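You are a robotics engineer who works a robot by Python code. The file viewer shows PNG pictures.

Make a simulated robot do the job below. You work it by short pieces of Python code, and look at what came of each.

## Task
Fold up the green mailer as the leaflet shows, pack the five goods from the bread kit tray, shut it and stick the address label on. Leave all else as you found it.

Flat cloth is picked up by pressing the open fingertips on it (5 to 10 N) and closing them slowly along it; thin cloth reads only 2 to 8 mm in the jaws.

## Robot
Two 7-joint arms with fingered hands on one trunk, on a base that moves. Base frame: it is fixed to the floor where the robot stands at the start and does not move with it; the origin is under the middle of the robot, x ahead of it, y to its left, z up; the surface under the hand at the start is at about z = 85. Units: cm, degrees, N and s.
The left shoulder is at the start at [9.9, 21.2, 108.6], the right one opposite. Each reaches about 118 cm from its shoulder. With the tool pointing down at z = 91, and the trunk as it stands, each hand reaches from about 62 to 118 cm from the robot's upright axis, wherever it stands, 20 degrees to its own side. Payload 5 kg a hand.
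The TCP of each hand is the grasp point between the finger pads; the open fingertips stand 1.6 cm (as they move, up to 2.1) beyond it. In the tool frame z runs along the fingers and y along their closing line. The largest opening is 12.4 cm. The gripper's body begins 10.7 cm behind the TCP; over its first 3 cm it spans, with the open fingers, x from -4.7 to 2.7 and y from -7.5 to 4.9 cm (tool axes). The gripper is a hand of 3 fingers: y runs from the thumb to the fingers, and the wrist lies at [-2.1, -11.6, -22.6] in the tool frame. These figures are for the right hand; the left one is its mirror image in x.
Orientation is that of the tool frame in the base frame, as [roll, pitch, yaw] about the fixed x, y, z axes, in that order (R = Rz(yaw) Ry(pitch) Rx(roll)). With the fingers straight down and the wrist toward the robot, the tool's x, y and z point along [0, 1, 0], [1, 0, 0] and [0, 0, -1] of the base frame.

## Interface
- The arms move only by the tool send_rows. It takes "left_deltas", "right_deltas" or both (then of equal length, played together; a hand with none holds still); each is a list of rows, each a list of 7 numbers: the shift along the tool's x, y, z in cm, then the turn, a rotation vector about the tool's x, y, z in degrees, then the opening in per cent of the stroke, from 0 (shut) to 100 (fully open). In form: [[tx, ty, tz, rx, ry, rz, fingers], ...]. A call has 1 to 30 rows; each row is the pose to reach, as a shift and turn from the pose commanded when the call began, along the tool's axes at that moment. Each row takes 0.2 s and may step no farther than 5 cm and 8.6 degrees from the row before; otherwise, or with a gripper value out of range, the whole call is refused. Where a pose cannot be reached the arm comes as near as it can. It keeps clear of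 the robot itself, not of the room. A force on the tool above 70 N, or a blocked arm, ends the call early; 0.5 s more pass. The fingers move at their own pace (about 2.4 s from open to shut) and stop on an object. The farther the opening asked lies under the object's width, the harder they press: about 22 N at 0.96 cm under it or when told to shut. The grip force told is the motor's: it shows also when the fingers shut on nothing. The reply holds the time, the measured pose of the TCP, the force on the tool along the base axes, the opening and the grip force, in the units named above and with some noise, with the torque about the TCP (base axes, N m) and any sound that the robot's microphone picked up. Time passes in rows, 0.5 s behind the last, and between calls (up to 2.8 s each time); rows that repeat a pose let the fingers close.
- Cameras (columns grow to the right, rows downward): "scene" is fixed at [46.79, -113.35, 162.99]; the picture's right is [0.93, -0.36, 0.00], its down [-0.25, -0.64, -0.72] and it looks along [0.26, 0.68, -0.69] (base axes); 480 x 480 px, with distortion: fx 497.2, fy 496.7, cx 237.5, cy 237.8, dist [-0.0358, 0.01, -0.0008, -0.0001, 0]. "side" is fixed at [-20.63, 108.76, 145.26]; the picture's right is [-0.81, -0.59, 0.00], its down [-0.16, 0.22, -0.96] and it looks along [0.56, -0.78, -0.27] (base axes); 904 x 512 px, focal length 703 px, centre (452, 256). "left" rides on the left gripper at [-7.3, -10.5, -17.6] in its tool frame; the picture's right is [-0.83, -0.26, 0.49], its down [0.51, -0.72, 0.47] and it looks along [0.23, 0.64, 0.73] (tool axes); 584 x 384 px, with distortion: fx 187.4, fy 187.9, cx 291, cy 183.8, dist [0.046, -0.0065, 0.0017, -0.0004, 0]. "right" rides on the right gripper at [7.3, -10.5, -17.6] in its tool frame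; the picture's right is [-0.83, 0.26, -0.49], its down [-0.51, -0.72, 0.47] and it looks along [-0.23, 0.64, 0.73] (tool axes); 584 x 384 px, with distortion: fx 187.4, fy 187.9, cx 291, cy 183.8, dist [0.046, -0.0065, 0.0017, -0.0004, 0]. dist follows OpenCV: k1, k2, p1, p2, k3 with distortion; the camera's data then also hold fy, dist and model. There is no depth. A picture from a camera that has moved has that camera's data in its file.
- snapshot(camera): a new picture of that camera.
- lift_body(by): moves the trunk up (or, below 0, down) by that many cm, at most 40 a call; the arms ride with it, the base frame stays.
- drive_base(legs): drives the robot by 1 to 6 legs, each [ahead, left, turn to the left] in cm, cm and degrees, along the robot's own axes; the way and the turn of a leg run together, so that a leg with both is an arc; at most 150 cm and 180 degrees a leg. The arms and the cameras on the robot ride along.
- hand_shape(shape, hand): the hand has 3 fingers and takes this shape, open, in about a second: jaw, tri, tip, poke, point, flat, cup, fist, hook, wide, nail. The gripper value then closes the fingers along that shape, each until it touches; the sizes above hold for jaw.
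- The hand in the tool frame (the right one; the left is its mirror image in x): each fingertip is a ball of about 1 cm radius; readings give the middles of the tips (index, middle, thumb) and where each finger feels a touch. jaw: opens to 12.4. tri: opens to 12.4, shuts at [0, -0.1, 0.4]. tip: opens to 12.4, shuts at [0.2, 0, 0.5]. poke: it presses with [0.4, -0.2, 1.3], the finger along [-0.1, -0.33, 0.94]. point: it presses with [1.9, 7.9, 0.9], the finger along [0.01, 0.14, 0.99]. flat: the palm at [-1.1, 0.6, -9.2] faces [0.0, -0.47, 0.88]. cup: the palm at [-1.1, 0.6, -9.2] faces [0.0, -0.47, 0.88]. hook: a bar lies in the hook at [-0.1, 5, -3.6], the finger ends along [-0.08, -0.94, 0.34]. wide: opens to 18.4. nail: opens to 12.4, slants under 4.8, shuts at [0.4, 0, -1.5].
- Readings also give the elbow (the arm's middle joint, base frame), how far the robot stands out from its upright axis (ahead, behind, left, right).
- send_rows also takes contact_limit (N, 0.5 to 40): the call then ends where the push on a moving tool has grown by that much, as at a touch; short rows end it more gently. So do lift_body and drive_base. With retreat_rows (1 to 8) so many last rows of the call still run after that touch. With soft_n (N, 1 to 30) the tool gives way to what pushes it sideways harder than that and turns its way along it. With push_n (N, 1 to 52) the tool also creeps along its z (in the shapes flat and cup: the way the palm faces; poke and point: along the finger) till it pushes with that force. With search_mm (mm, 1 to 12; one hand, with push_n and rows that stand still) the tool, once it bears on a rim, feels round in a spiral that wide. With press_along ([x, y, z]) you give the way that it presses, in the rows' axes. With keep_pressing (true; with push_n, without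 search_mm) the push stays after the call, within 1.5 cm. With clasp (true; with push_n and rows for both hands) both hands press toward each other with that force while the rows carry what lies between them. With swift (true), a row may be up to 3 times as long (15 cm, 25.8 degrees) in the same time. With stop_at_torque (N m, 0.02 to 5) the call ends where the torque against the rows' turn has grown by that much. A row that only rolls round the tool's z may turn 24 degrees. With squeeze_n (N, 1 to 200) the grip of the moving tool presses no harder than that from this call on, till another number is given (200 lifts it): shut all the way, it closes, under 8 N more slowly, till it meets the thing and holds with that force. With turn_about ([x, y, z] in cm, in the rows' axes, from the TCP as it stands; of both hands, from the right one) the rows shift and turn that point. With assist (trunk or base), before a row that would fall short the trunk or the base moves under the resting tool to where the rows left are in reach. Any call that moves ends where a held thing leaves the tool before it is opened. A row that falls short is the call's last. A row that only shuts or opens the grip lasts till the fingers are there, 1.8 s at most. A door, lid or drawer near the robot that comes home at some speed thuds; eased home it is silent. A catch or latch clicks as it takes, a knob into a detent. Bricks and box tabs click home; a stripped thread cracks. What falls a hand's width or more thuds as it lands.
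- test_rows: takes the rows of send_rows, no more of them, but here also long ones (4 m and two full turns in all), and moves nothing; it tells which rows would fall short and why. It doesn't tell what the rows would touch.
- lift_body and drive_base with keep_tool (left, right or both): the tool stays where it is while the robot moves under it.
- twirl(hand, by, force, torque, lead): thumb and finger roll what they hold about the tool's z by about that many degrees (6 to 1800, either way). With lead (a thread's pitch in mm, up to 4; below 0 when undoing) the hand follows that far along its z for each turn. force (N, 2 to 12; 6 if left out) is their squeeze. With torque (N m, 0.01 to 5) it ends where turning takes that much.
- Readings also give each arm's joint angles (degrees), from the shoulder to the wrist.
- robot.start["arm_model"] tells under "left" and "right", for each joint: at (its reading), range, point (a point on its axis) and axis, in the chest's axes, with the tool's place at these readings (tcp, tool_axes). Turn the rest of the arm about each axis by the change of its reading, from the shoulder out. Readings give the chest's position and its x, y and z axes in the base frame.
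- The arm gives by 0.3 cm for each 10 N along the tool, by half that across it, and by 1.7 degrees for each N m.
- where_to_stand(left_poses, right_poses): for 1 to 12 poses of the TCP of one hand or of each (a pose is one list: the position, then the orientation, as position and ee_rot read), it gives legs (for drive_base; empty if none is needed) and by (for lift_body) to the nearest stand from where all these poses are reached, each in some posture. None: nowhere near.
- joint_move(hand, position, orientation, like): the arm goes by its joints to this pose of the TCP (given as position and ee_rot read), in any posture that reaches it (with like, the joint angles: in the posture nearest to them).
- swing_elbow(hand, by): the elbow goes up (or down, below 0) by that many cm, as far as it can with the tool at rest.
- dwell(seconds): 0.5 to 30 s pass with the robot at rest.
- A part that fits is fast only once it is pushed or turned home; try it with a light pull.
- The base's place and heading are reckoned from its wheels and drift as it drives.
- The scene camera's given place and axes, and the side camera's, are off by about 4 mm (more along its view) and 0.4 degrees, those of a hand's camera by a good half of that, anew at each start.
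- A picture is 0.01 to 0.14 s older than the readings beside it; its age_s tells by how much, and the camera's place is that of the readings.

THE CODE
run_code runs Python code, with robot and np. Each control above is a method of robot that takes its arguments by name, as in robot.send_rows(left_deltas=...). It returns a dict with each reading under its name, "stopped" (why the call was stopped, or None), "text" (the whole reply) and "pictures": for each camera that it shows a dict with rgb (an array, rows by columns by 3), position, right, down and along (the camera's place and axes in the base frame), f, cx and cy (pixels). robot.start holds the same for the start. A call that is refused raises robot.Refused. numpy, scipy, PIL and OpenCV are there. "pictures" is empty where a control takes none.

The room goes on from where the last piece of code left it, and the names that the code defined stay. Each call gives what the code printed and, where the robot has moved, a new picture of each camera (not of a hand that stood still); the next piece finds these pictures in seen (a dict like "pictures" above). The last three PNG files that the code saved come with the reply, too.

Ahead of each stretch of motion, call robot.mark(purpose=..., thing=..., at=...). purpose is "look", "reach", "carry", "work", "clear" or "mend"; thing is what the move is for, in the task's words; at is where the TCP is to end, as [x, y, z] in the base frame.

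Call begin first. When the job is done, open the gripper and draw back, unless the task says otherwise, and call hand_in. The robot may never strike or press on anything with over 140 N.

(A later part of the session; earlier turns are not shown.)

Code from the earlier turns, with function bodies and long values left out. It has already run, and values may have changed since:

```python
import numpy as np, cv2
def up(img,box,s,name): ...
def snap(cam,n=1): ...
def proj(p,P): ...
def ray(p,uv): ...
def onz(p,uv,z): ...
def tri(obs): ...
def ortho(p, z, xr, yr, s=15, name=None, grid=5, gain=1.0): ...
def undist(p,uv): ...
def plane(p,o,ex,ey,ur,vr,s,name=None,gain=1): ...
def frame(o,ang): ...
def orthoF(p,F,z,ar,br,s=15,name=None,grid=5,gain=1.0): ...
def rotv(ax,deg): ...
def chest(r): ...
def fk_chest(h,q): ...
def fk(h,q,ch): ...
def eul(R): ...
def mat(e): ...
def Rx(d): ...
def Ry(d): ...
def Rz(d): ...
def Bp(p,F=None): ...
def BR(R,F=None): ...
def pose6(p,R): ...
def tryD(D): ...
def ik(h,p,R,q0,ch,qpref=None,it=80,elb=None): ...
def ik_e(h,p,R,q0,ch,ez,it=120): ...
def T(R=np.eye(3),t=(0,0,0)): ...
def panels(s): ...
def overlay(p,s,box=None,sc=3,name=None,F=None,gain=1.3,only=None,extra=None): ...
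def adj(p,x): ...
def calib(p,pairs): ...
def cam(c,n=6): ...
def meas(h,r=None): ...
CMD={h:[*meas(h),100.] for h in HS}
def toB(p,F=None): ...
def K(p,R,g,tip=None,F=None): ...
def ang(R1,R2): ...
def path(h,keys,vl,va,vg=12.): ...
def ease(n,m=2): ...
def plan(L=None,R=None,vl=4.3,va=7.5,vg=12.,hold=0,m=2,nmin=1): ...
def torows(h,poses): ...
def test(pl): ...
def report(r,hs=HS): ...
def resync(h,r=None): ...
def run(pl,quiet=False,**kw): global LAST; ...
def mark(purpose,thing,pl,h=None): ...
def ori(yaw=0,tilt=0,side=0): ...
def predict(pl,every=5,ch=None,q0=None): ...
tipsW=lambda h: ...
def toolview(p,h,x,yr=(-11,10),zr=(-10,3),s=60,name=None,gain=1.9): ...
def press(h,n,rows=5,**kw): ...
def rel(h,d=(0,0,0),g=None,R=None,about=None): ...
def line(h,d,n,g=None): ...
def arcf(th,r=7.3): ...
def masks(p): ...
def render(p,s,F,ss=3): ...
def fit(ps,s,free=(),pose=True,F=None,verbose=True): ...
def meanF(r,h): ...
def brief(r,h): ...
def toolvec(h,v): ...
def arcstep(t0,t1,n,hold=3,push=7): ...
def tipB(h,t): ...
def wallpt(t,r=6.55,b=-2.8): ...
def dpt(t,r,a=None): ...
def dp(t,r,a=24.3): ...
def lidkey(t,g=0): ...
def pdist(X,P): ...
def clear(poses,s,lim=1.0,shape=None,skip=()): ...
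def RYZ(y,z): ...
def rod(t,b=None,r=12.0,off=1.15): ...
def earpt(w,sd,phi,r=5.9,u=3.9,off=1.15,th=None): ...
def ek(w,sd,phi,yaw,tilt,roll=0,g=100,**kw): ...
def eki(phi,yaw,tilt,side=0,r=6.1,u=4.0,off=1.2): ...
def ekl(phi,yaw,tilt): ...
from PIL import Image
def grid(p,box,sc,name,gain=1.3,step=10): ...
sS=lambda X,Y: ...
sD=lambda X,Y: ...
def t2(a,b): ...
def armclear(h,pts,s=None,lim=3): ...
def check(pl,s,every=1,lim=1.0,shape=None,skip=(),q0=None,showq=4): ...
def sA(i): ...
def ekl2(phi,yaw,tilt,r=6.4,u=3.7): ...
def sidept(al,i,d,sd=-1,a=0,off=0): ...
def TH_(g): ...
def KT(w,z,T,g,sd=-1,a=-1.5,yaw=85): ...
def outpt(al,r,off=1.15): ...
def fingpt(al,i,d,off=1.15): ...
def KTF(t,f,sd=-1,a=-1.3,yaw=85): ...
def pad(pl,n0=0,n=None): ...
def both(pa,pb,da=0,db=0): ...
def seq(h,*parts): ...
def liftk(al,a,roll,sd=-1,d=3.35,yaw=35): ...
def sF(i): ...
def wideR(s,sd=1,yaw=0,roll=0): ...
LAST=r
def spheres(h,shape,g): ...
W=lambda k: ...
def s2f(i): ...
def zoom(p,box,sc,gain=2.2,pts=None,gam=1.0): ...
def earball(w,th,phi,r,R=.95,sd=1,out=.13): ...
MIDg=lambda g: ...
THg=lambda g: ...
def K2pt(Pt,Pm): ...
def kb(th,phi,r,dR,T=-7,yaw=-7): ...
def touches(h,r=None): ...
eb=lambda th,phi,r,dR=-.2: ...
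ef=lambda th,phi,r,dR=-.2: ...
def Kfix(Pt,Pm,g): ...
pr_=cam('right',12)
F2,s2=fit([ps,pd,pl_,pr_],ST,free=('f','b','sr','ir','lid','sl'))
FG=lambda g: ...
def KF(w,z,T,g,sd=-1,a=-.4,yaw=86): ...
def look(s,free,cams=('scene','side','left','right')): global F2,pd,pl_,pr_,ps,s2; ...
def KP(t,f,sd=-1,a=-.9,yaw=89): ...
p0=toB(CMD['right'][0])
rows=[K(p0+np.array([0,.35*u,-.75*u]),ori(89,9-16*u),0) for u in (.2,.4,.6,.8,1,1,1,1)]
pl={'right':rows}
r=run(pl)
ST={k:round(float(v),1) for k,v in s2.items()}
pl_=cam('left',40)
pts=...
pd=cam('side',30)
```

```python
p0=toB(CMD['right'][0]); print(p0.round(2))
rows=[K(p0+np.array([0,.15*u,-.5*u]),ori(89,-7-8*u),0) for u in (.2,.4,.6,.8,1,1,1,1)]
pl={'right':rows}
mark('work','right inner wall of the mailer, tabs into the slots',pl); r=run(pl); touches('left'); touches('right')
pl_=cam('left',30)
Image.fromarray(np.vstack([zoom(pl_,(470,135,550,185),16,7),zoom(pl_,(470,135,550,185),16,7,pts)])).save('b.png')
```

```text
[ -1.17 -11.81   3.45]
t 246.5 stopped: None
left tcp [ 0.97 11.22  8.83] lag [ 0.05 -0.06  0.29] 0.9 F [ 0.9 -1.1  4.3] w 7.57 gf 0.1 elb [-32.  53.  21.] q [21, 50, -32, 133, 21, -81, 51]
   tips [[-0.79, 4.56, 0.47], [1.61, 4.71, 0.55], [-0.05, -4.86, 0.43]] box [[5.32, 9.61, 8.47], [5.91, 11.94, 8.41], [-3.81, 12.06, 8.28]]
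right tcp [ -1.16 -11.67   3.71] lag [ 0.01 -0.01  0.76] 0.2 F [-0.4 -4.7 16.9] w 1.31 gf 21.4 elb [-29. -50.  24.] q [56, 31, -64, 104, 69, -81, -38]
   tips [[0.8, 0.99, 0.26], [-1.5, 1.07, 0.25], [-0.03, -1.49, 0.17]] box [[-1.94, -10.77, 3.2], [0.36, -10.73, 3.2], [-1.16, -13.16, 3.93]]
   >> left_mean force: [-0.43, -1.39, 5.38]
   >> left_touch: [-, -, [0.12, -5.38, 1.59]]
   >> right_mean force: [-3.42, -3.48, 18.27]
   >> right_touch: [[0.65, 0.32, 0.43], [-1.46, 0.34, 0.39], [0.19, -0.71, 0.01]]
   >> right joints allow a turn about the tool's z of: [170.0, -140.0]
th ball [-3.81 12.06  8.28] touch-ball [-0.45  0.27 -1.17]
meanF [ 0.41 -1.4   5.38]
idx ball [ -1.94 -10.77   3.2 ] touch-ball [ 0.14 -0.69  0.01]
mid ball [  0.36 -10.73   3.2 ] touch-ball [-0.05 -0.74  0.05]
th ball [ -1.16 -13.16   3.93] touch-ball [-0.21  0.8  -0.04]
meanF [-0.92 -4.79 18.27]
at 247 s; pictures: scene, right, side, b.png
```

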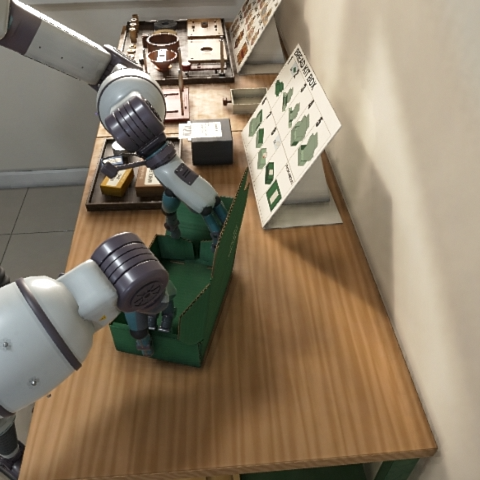

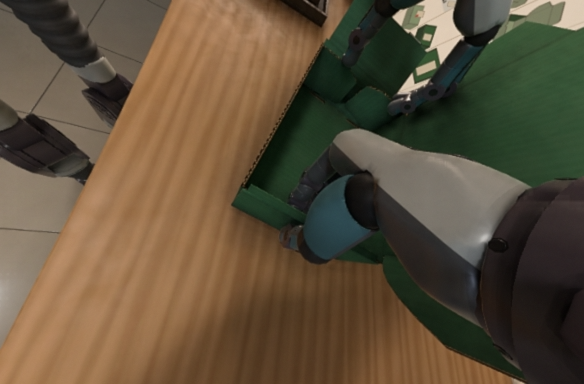

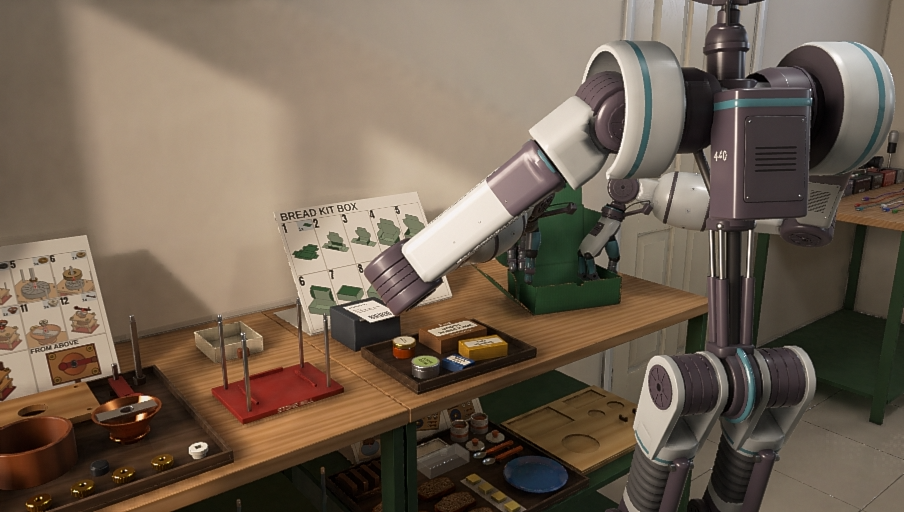

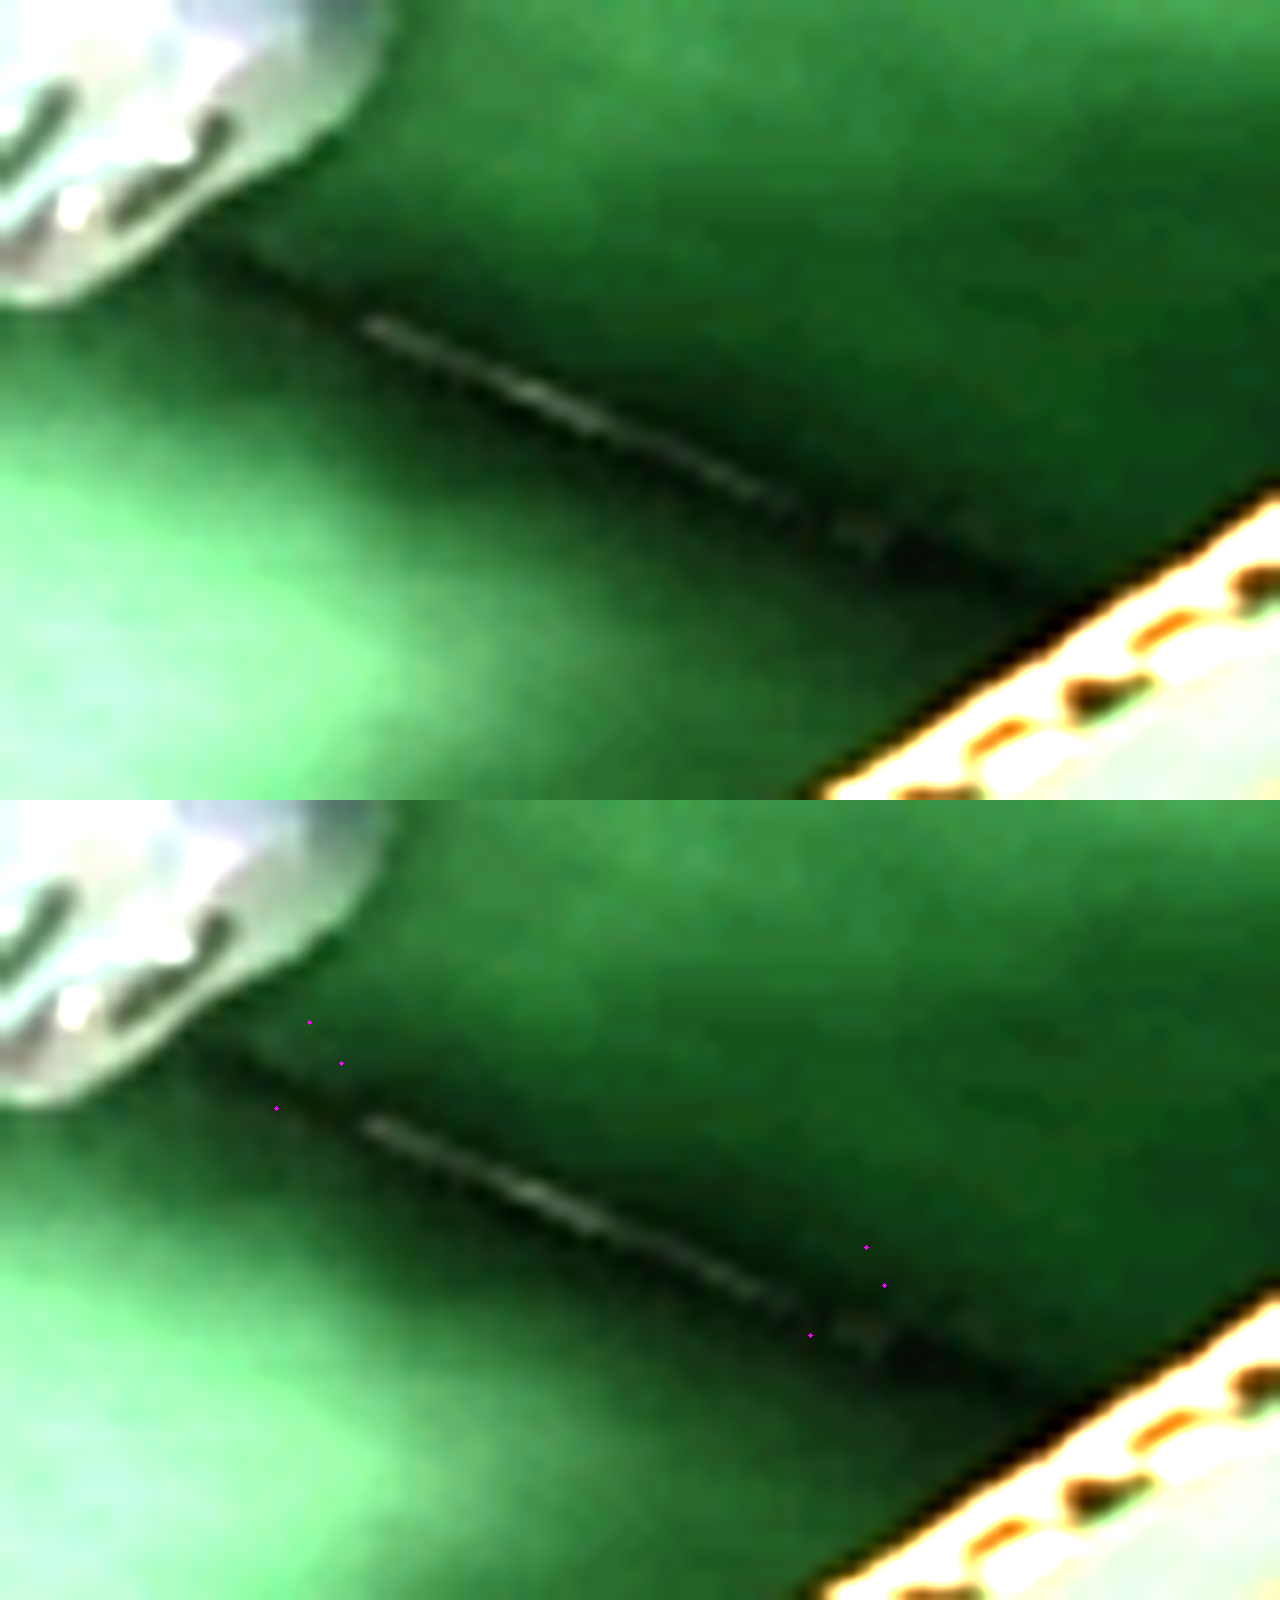

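```python
look(dict(ST,sr=90,ir=180),('f','b','sr','lid'))
FB=F2; ST={k:round(float(v),1) for k,v in s2.items()}
pr_=cam('right',40); pl_=cam('left',40)
def rim(tau,a,sd=-1): return [(a,sd*12.35,7.5),(a,sd*12.2,7.65),(a,sd*(12.2-.7*np.cos(np.radians(tau))),7.65+.7*np.sin(np.radians(tau))),(a,sd*(12.05-.7*np.cos(np.radians(tau))),7.5+.7*np.sin(np.radians(tau)))]
q=rim(0,-7.6)+[(-7.9,-12.35,7.5),(-7.9,-12.35,0),(-7.9,-11.9,7.4)]
Image.fromarray(np.hstack([zoom(pr_,(225,160,285,225),12,3.5),zoom(pr_,(225,160,285,225),12,3.5,q)])).save('a.png')
Image.fromarray(zoom(pl_,(395,60,584,200),7,4,rim(0,-6)+rim(0,7.6)+rim(0,-3))).save('b.png')
ps=cam('scene',40); Image.fromarray(zoom(ps,(105,300,220,375),12,3.5,rim(0,7.6)+rim(0,-7.6))).save('c.png')
```

```text
shift [-0.08  0.  ] turn 0.0 {'f': np.float64(90.9), 'b': np.float64(86.5), 'sr': np.float64(89.1), 'lid': np.float64(-5.4)} cost 3653
at 247 s; pictures: a.png, b.png, c.png
```

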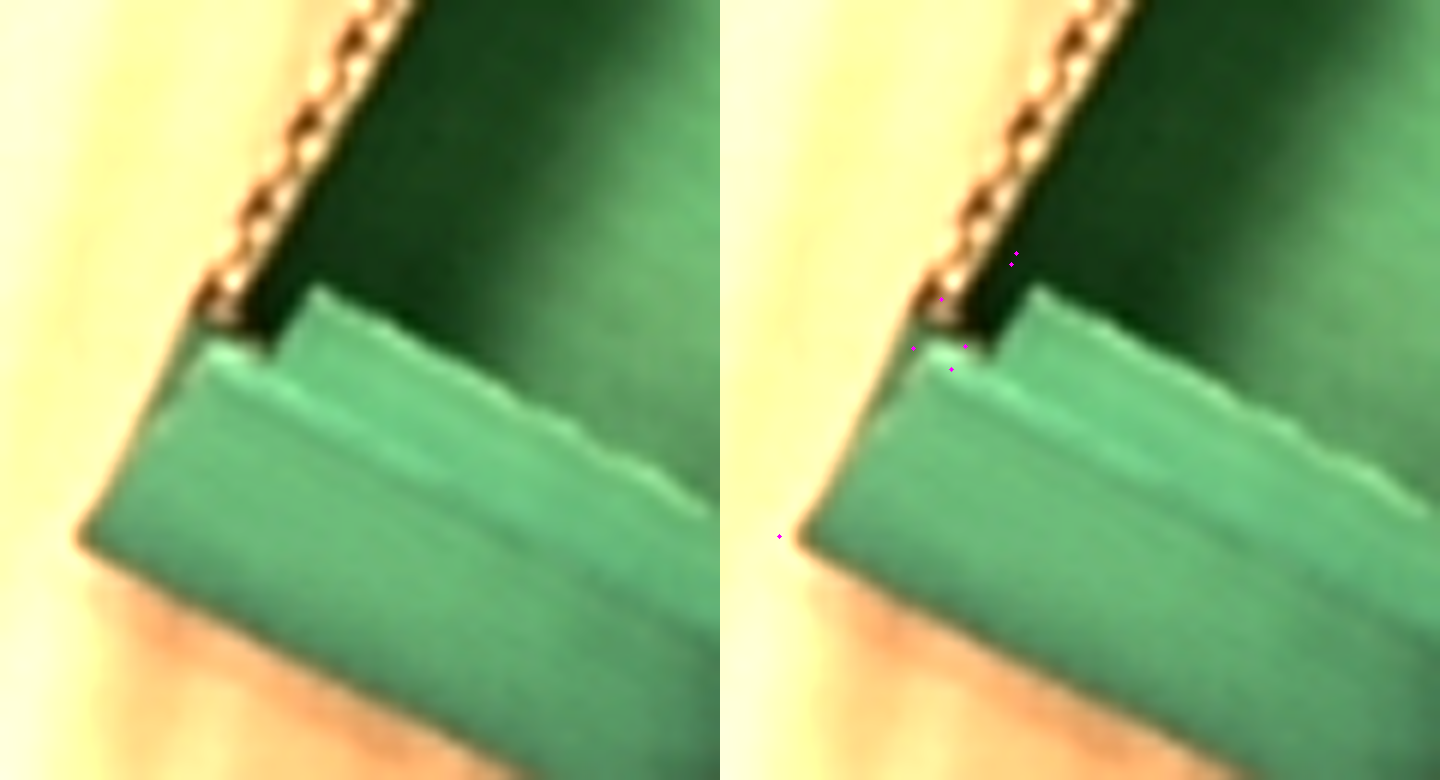

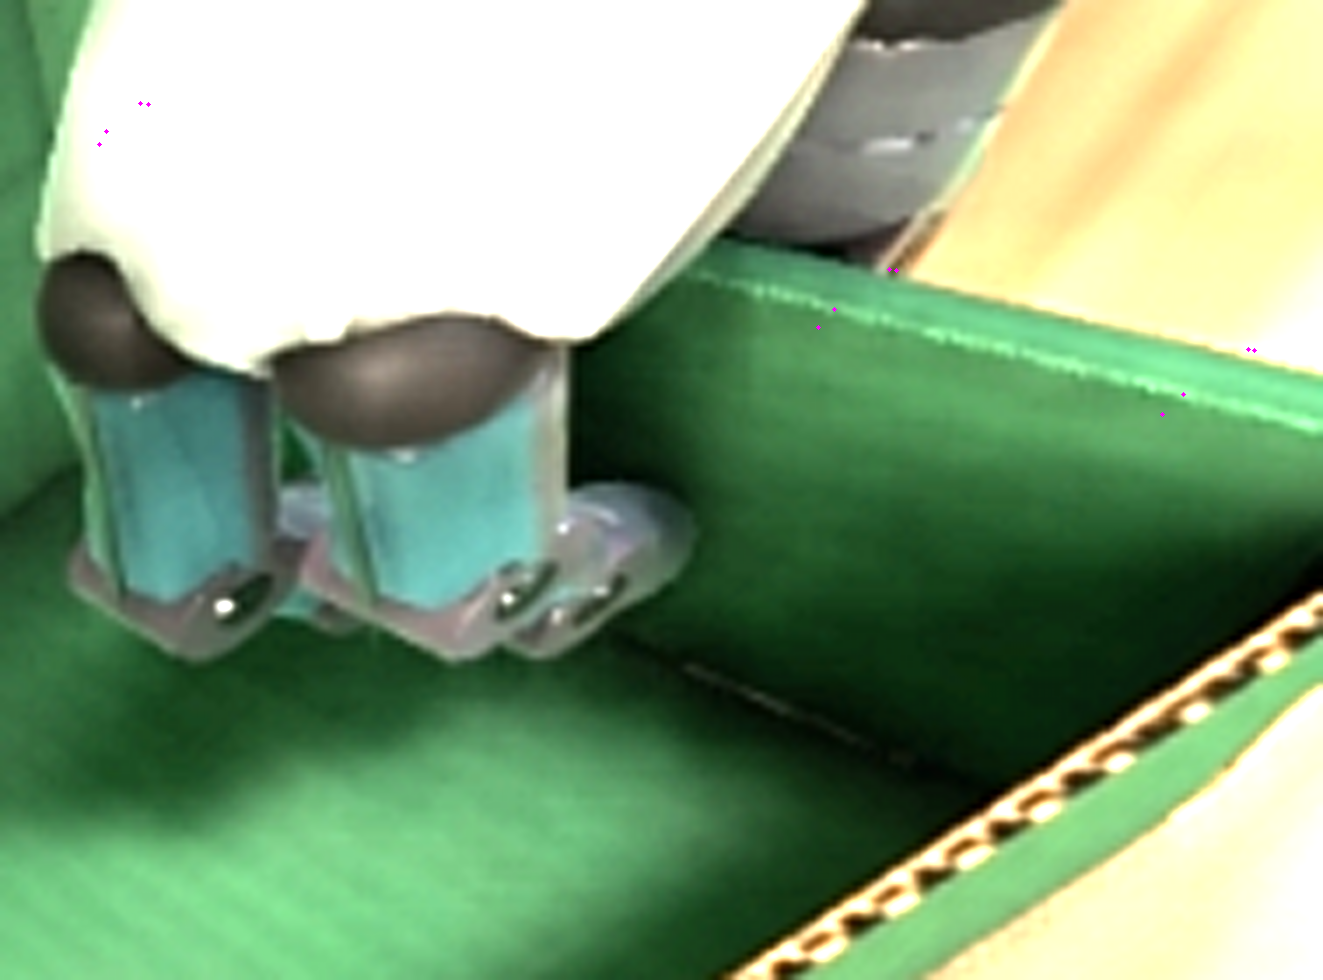

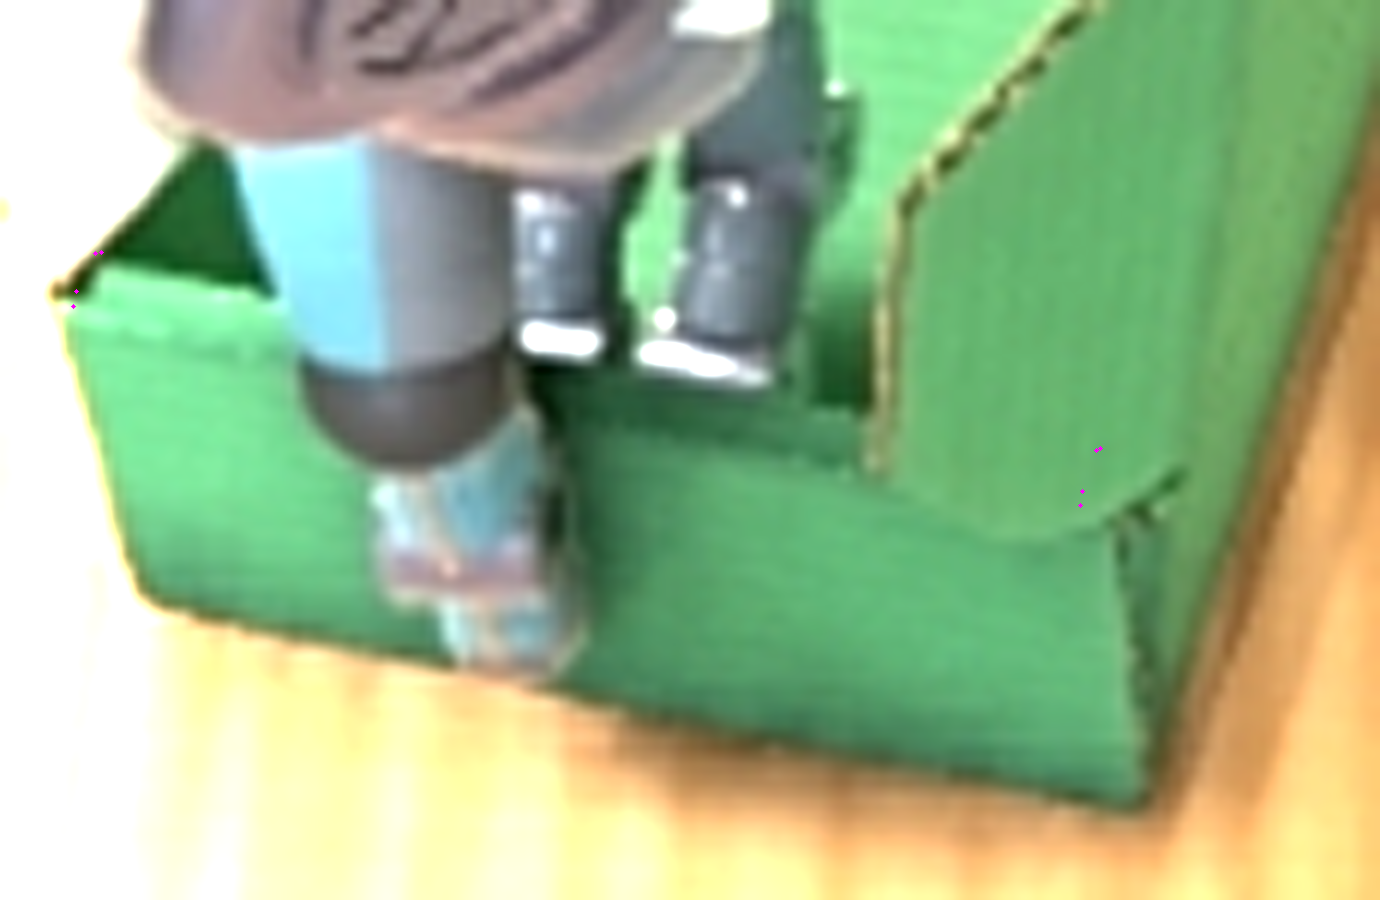

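```python
p0=toB(CMD['right'][0]); pm=toB(meas('right')[0]); print(p0.round(2),pm.round(2))
rows=[K(p0*(1-u)+u*np.array([-1.1,-11.6,3.9]),ori(89,-15+13*u),g) for u,g in [(.33,0),(.67,0),(1,6),(1,14),(1,22),(1,28),(1,28),(1,28)]]
pl={'right':rows}
mark('work','right inner wall of the mailer, check that it holds',pl); r=run(pl); touches('left'); touches('right')
pl_=cam('left',30)
Image.fromarray(zoom(pl_,(370,50,570,220),6,3.5)).save('a.png')
Image.fromarray(np.vstack([zoom(pl_,(470,135,550,185),16,7),zoom(pl_,(470,135,550,185),16,7,pts)])).save('b.png')
```

```text
[ -1.09 -11.67   2.95] [ -1.08 -11.68   3.71]
t 249.2 stopped: None
left tcp [ 1.17 11.3   8.71] lag [0.17 0.02 0.17] 0.6 F [ 0.8 -0.1  2.5] w 7.39 gf 0.1 elb [-32.  53.  22.] q [21, 51, -32, 133, 21, -81, 51]
   tips [[-0.79, 4.56, 0.47], [1.61, 4.71, 0.55], [-0.05, -4.86, 0.43]] box [[5.51, 9.67, 8.37], [6.11, 12.0, 8.31], [-3.6, 12.15, 8.14]]
right tcp [ -1.07 -11.57   3.95] lag [0.03 0.03 0.05] 0.4 F [ 0.4  1.5 -0.5] w 3.26 gf 0.1 elb [-33. -52.  23.] q [51, 34, -58, 104, 78, -73, -46]
   tips [[0.86, 2.6, 0.53], [-1.53, 2.73, 0.47], [0.0, -2.79, 0.47]] box [[-1.87, -8.96, 3.34], [0.52, -8.88, 3.4], [-1.13, -14.37, 3.56]]
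   >> left_mean force: [0.19, 0.1, 3.03]
   >> left_touch: [-, -, [0.13, -5.3, 1.6]]
   >> right_mean force: [0.21, 0.05, -0.04]
   >> right joints allow a turn about the tool's z of: [180.0, -160.0]
th ball [-3.6  12.15  8.14] touch-ball [-0.36  0.26 -1.18]
meanF [0.1  0.19 3.03]
meanF [ 0.15  0.16 -0.04]
at 249 s; pictures: scene, right, side, a.png, b.png
```

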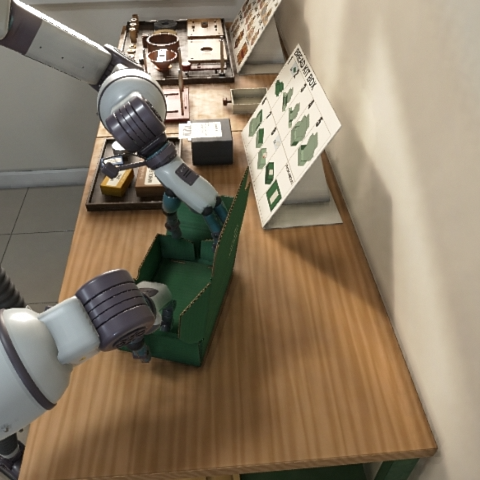

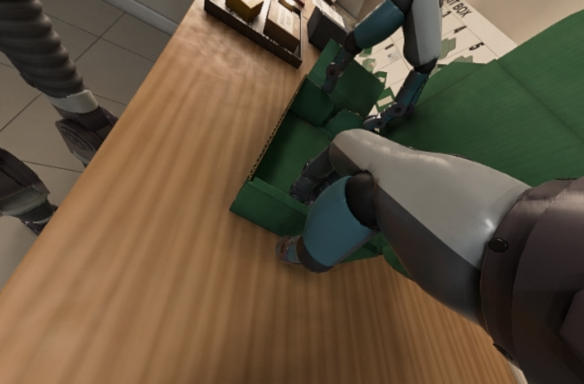

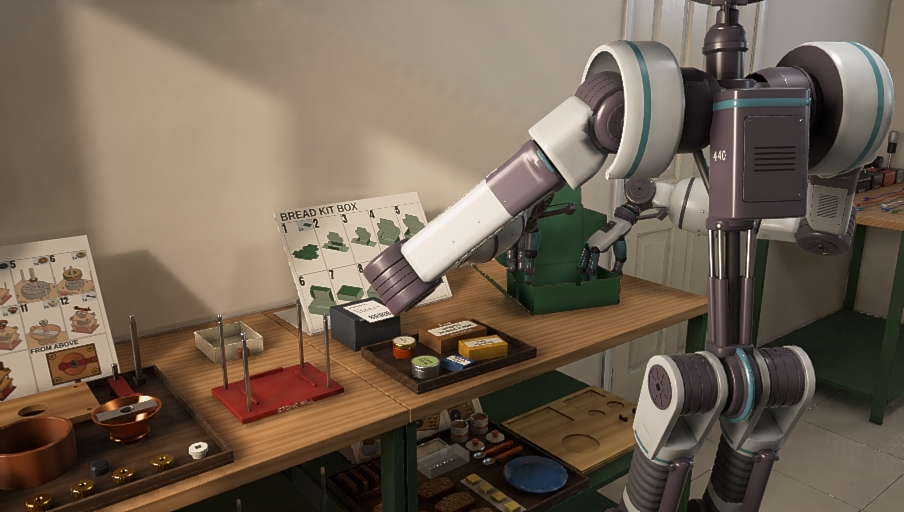

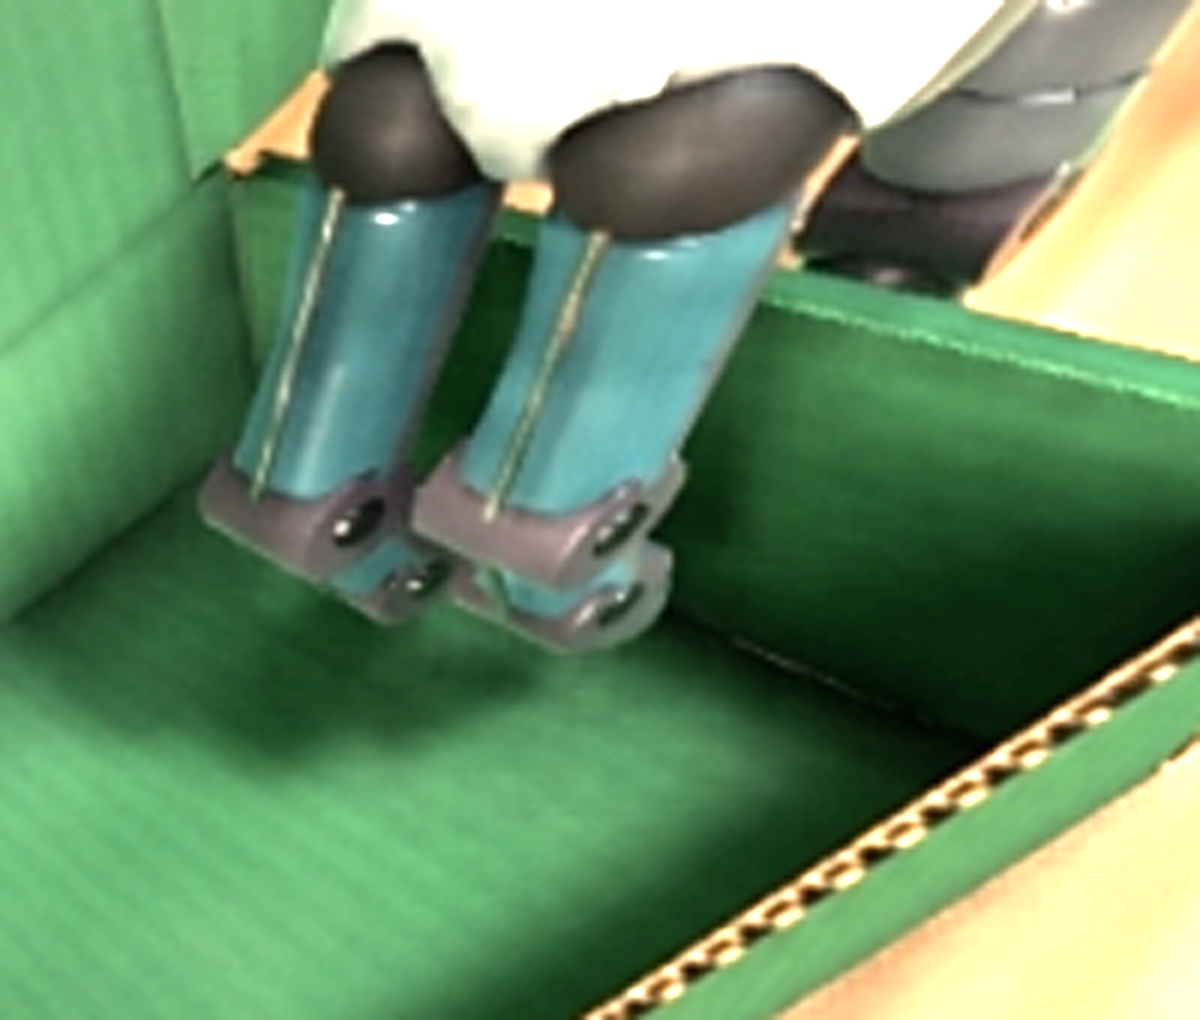

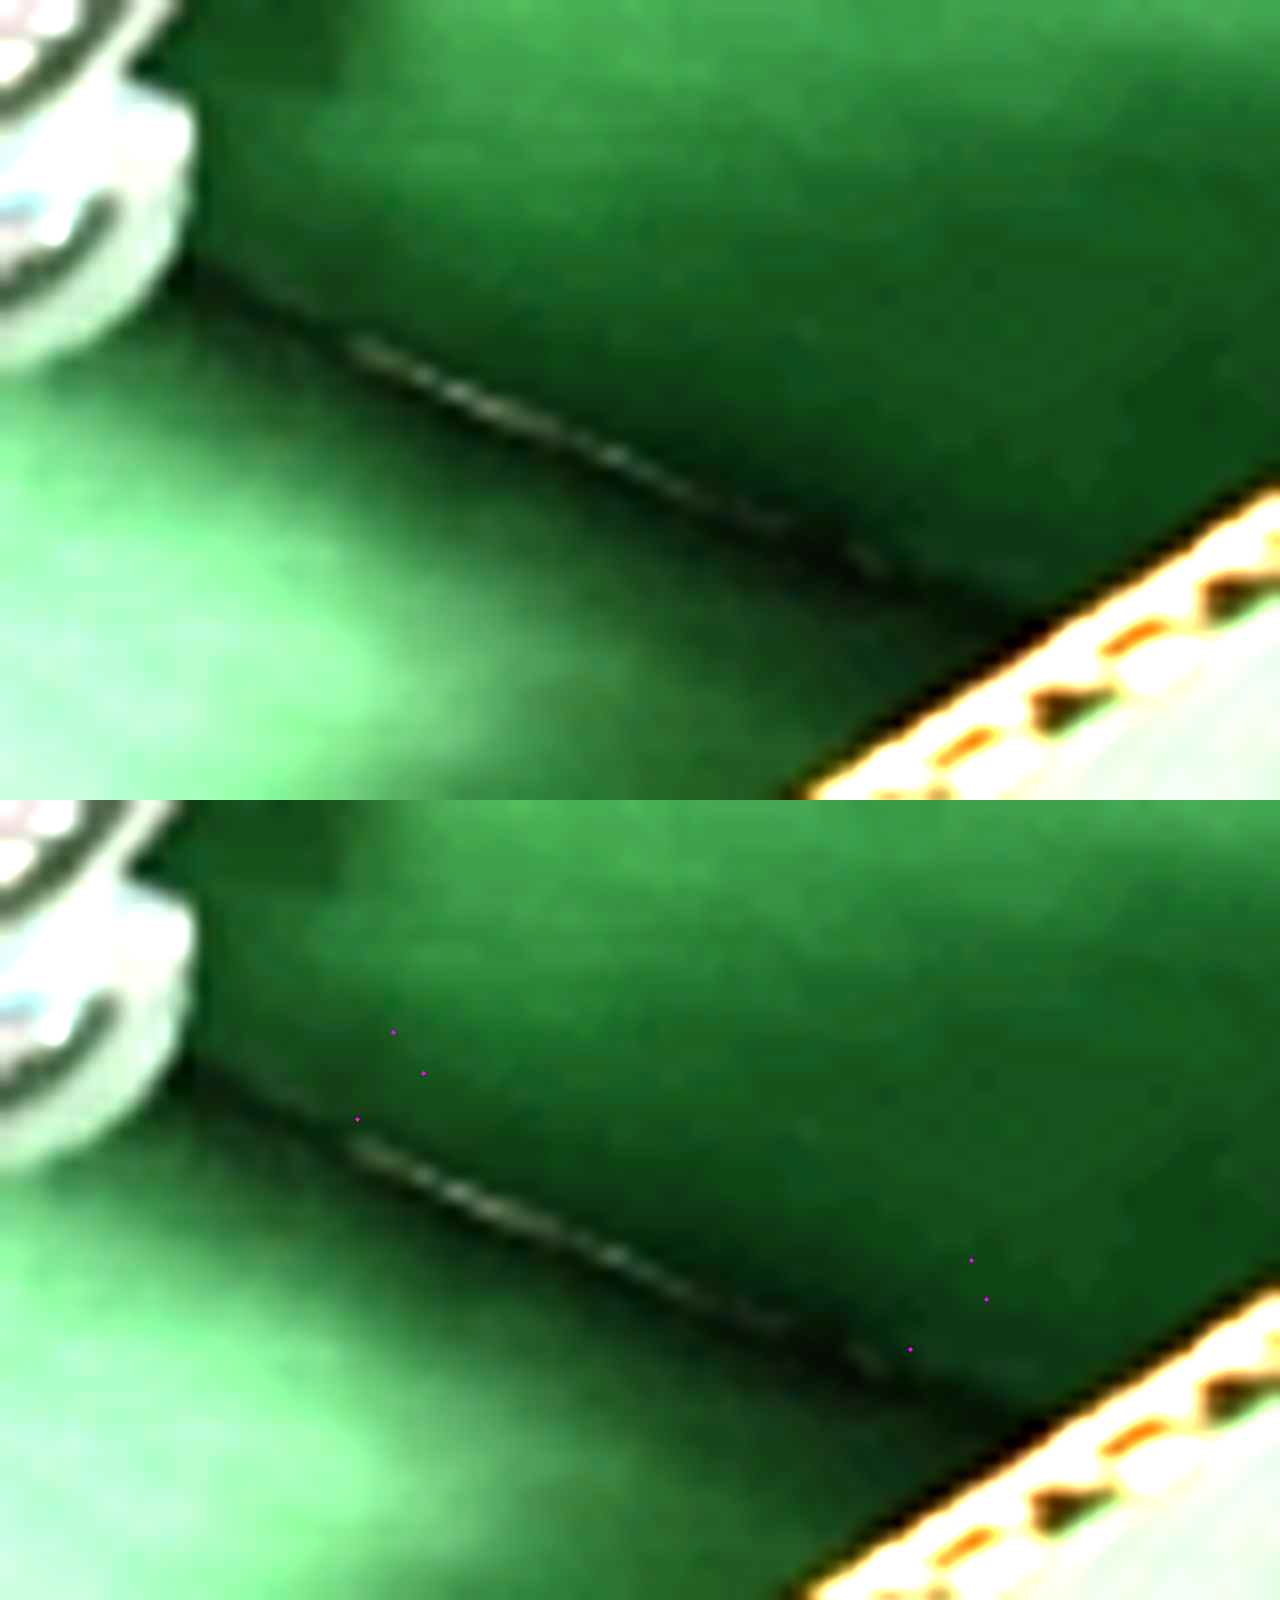

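```python
print(list(r.keys()))
look(dict(ST,sr=90,ir=180),('f','b','sr','lid'))
FB=F2; ST={k:round(float(v),1) for k,v in s2.items()}; resync('right')
KS=[KF(3.0,8.0,0,28,a=-.6,yaw=90),KF(2.2,9.6,0,28,a=-.5,yaw=90),KF(0.65,9.5,0,28,a=-.4,yaw=90),KF(0.6,8.65,0,28,a=-.4,yaw=90)]
pl=plan(R=KS,vl=1.8,m=1)
check(pl,ST,lim=1.0,every=1)
```

```text
['stopped', 'text', 'clock', 'left_position', 'left_ee_rot', 'left_wrist_force', 'left_mean force', 'left_torque', 'left_width', 'left_gripper_force', 'left_shape', 'left_fingertips', 'left_touch', 'left_joint angles', 'left_elbow', 'right_position', 'right_ee_rot', 'right_wrist_force', 'right_mean force', 'right_torque', 'right_width', 'right_gripper_force', 'right_shape', 'right_fingertips', 'right_joint angles', 'right_elbow', "right joints allow a turn about the tool's z of", 'trunk travel left (down, up)', 'robot x, y, heading', 'stands out', 'chest position', 'chest axes', 'pictures']
shift [0.18 0.24] turn -0.16 {'f': np.float64(92.0), 'b': np.float64(86.2), 'sr': np.float64(88.6), 'lid': np.float64(-4.5)} cost 2636
0  r[ -1.2 -11.8   4.8] g28  q[52, 35, -58, 104, 79, -73, -46] elb[-32. -52.  23.] | r.th1/sr:0.9 r.th1/tr:0.9
1  r[ -1.1 -11.8   6.6] g28  | 
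2  r[ -1.  -11.9   8.4] g28  | 
3  r[ -0.9 -12.5  10. ] g28  | 
4  r[ -0.8 -14.2  10. ] g28  q[54, 37, -55, 106, 84, -76, -46] elb[-32. -54.  25.] | 
5  r[ -0.8 -14.3   9.2] g28  q[53, 37, -55, 106, 83, -76, -47] elb[-32. -54.  25.] | r.idxtip/sr:0.4 r.idxtip/tr:0.1 r.idxtip/ir:0.1
at 249 s; pictures: none, as the robot has not moved
```

```python
import inspect
ps=cam('scene'); pd=cam('side'); pl_=cam('left',12); pr_=cam('right',12)
for k in pl['right']: print(toB(k[0]).round(2),k[2])
```

```text
[ -1.16 -11.81   4.83] 28.0
[ -1.06 -11.83   6.6 ] 28.0
[ -0.96 -11.89   8.37] 28.0
[ -0.87 -12.48  10.  ] 28.0
[ -0.75 -14.22  10.01] 28.0
[ -0.75 -14.29   9.15] 28.0
at 249 s; pictures: none, as the robot has not moved
```

```python
uv=proj(ps,Bp((0,0,5))); print(uv)
x,y=uv.astype(int)
Image.fromarray(zoom(ps,(max(0,x-110),max(0,y-120),min(480,x+110),min(480,y+80)),4,1.4)).save('a.png')
overlay(pr_,ST,None,2,'b.png')
overlay(pl_,ST,None,2,'c.png')
```

```text
[176.94121325 288.78841723]
at 249 s; pictures: a.png, b.png, c.png
```

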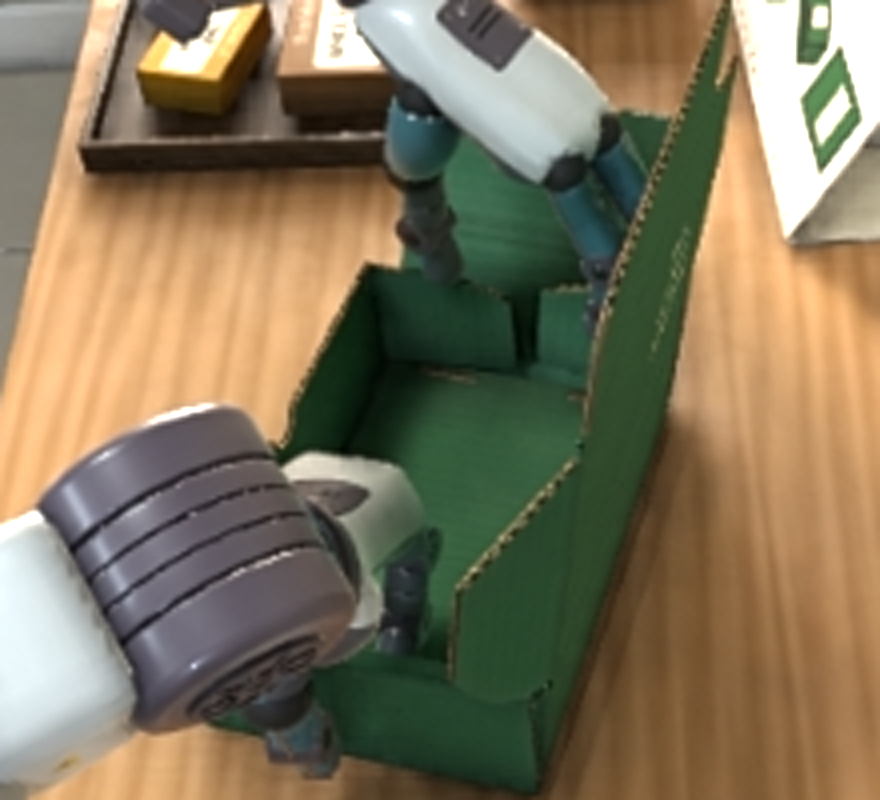

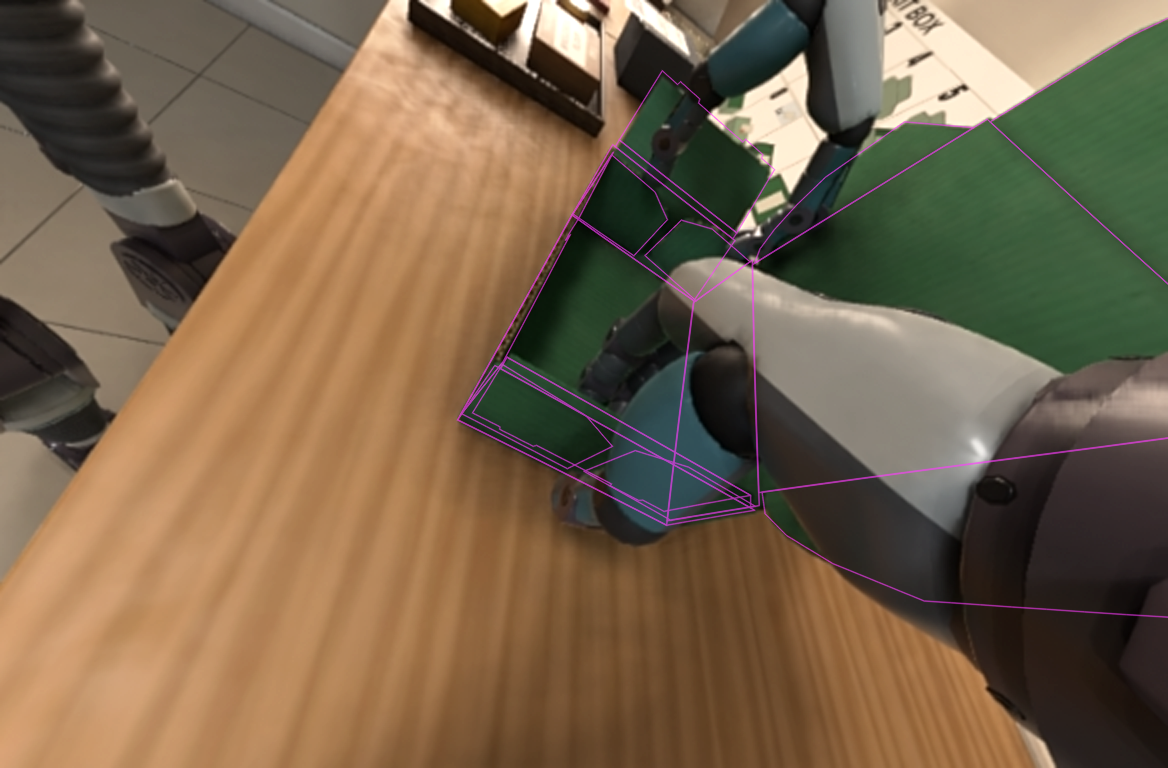

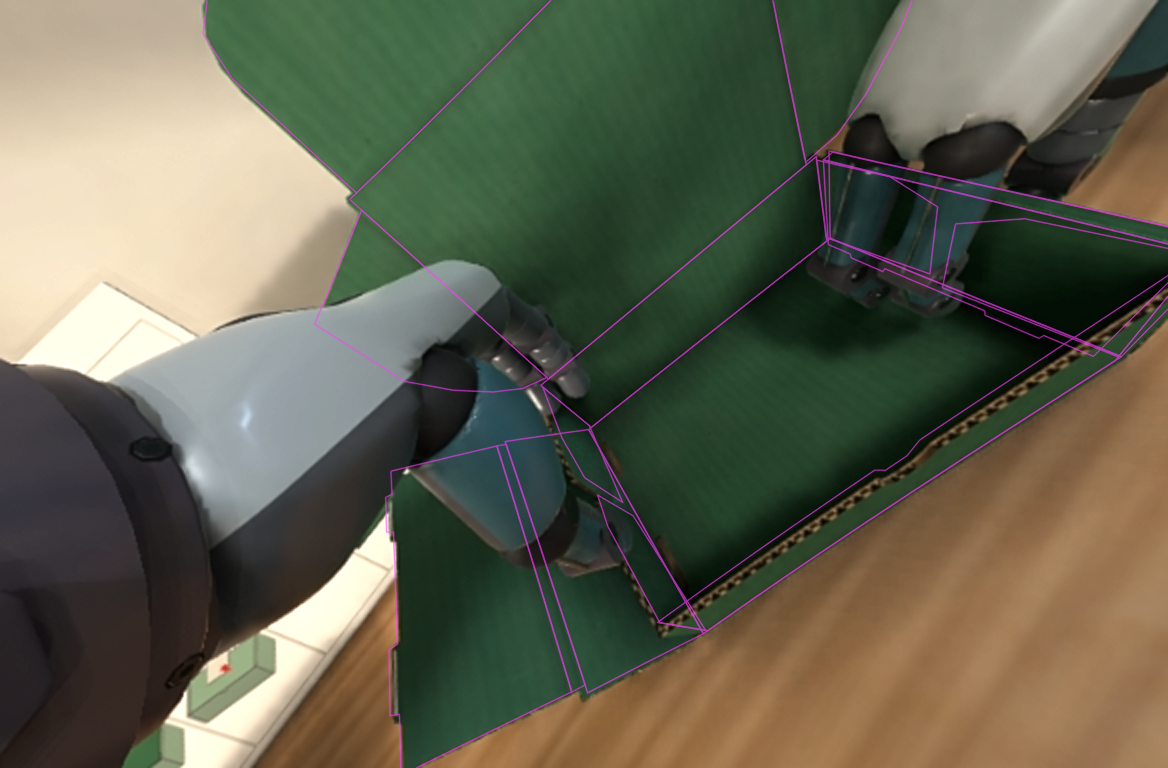

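```python
pl_=cam('left',30)
Image.fromarray(zoom(pl_,(390,60,584,200),6,3.0)).save('a.png')
Image.fromarray(zoom(pl_,(390,60,584,200),6,3.0,pts=[(a,-11.6,.3) for a in (-5.5,-4.2,-2.9,2.9,4.2,5.5)]+[(a,-11.35,.3) for a in (-7.35,-5.5,0,5.5,7.35)])).save('b.png')
print(LAST['text'])
```

```text
clock: 249.2
left_position: [65.55, -40.86, 93.71]
left_ee_rot: [178.3, -0.4, 45.6]
left_wrist_force: [0.6, -0.5, 2.5]
left_mean force: [0.19, 0.1, 3.03]
left_torque: [0.12, 0.14, -0.03]
left_width: 7.39
left_gripper_force: 0.1
left_shape: wide
left_fingertips: [[-0.79, 4.56, 0.47], [1.61, 4.71, 0.55], [-0.05, -4.86, 0.43]]
left_touch: [-, -, [0.13, -5.3, 1.6]]
left_joint angles: [21.1, 50.6, -31.5, 132.8, 20.8, -81.0, 51.0]
left_elbow: [60.79, 12.41, 106.69]
right_position: [51.02, -58.65, 88.95]
right_ee_rot: [-178.3, -0.1, 145.1]
right_wrist_force: [1.2, 1.0, -0.5]
right_mean force: [0.21, 0.05, -0.04]
right_torque: [0.02, -0.01, -0.02]
right_width: 3.26
right_gripper_force: 0.1
right_shape: jaw
right_fingertips: [[0.86, 2.6, 0.53], [-1.53, 2.73, 0.47], [0.0, -2.79, 0.47]]
right_joint angles: [51.1, 34.4, -58.2, 103.9, 77.7, -72.9, -45.9]
right_elbow: [2.69, -74.51, 107.91]
right joints allow a turn about the tool's z of: [180.0, -160.0]
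trunk travel left (down, up): [-55.4, 1.0]
robot x, y, heading: [13.47, -21.09, -44.3]
stands out: [63.8, 26.0, 66.2, 54.9]
chest position: [12.67, -20.25, 137.26]
chest axes: [[0.7052, -0.6909, -0.1593], [0.6999, 0.7143, 0.0001], [0.1138, -0.1115, 0.9872]]
at 249 s; pictures: a.png, b.png
```

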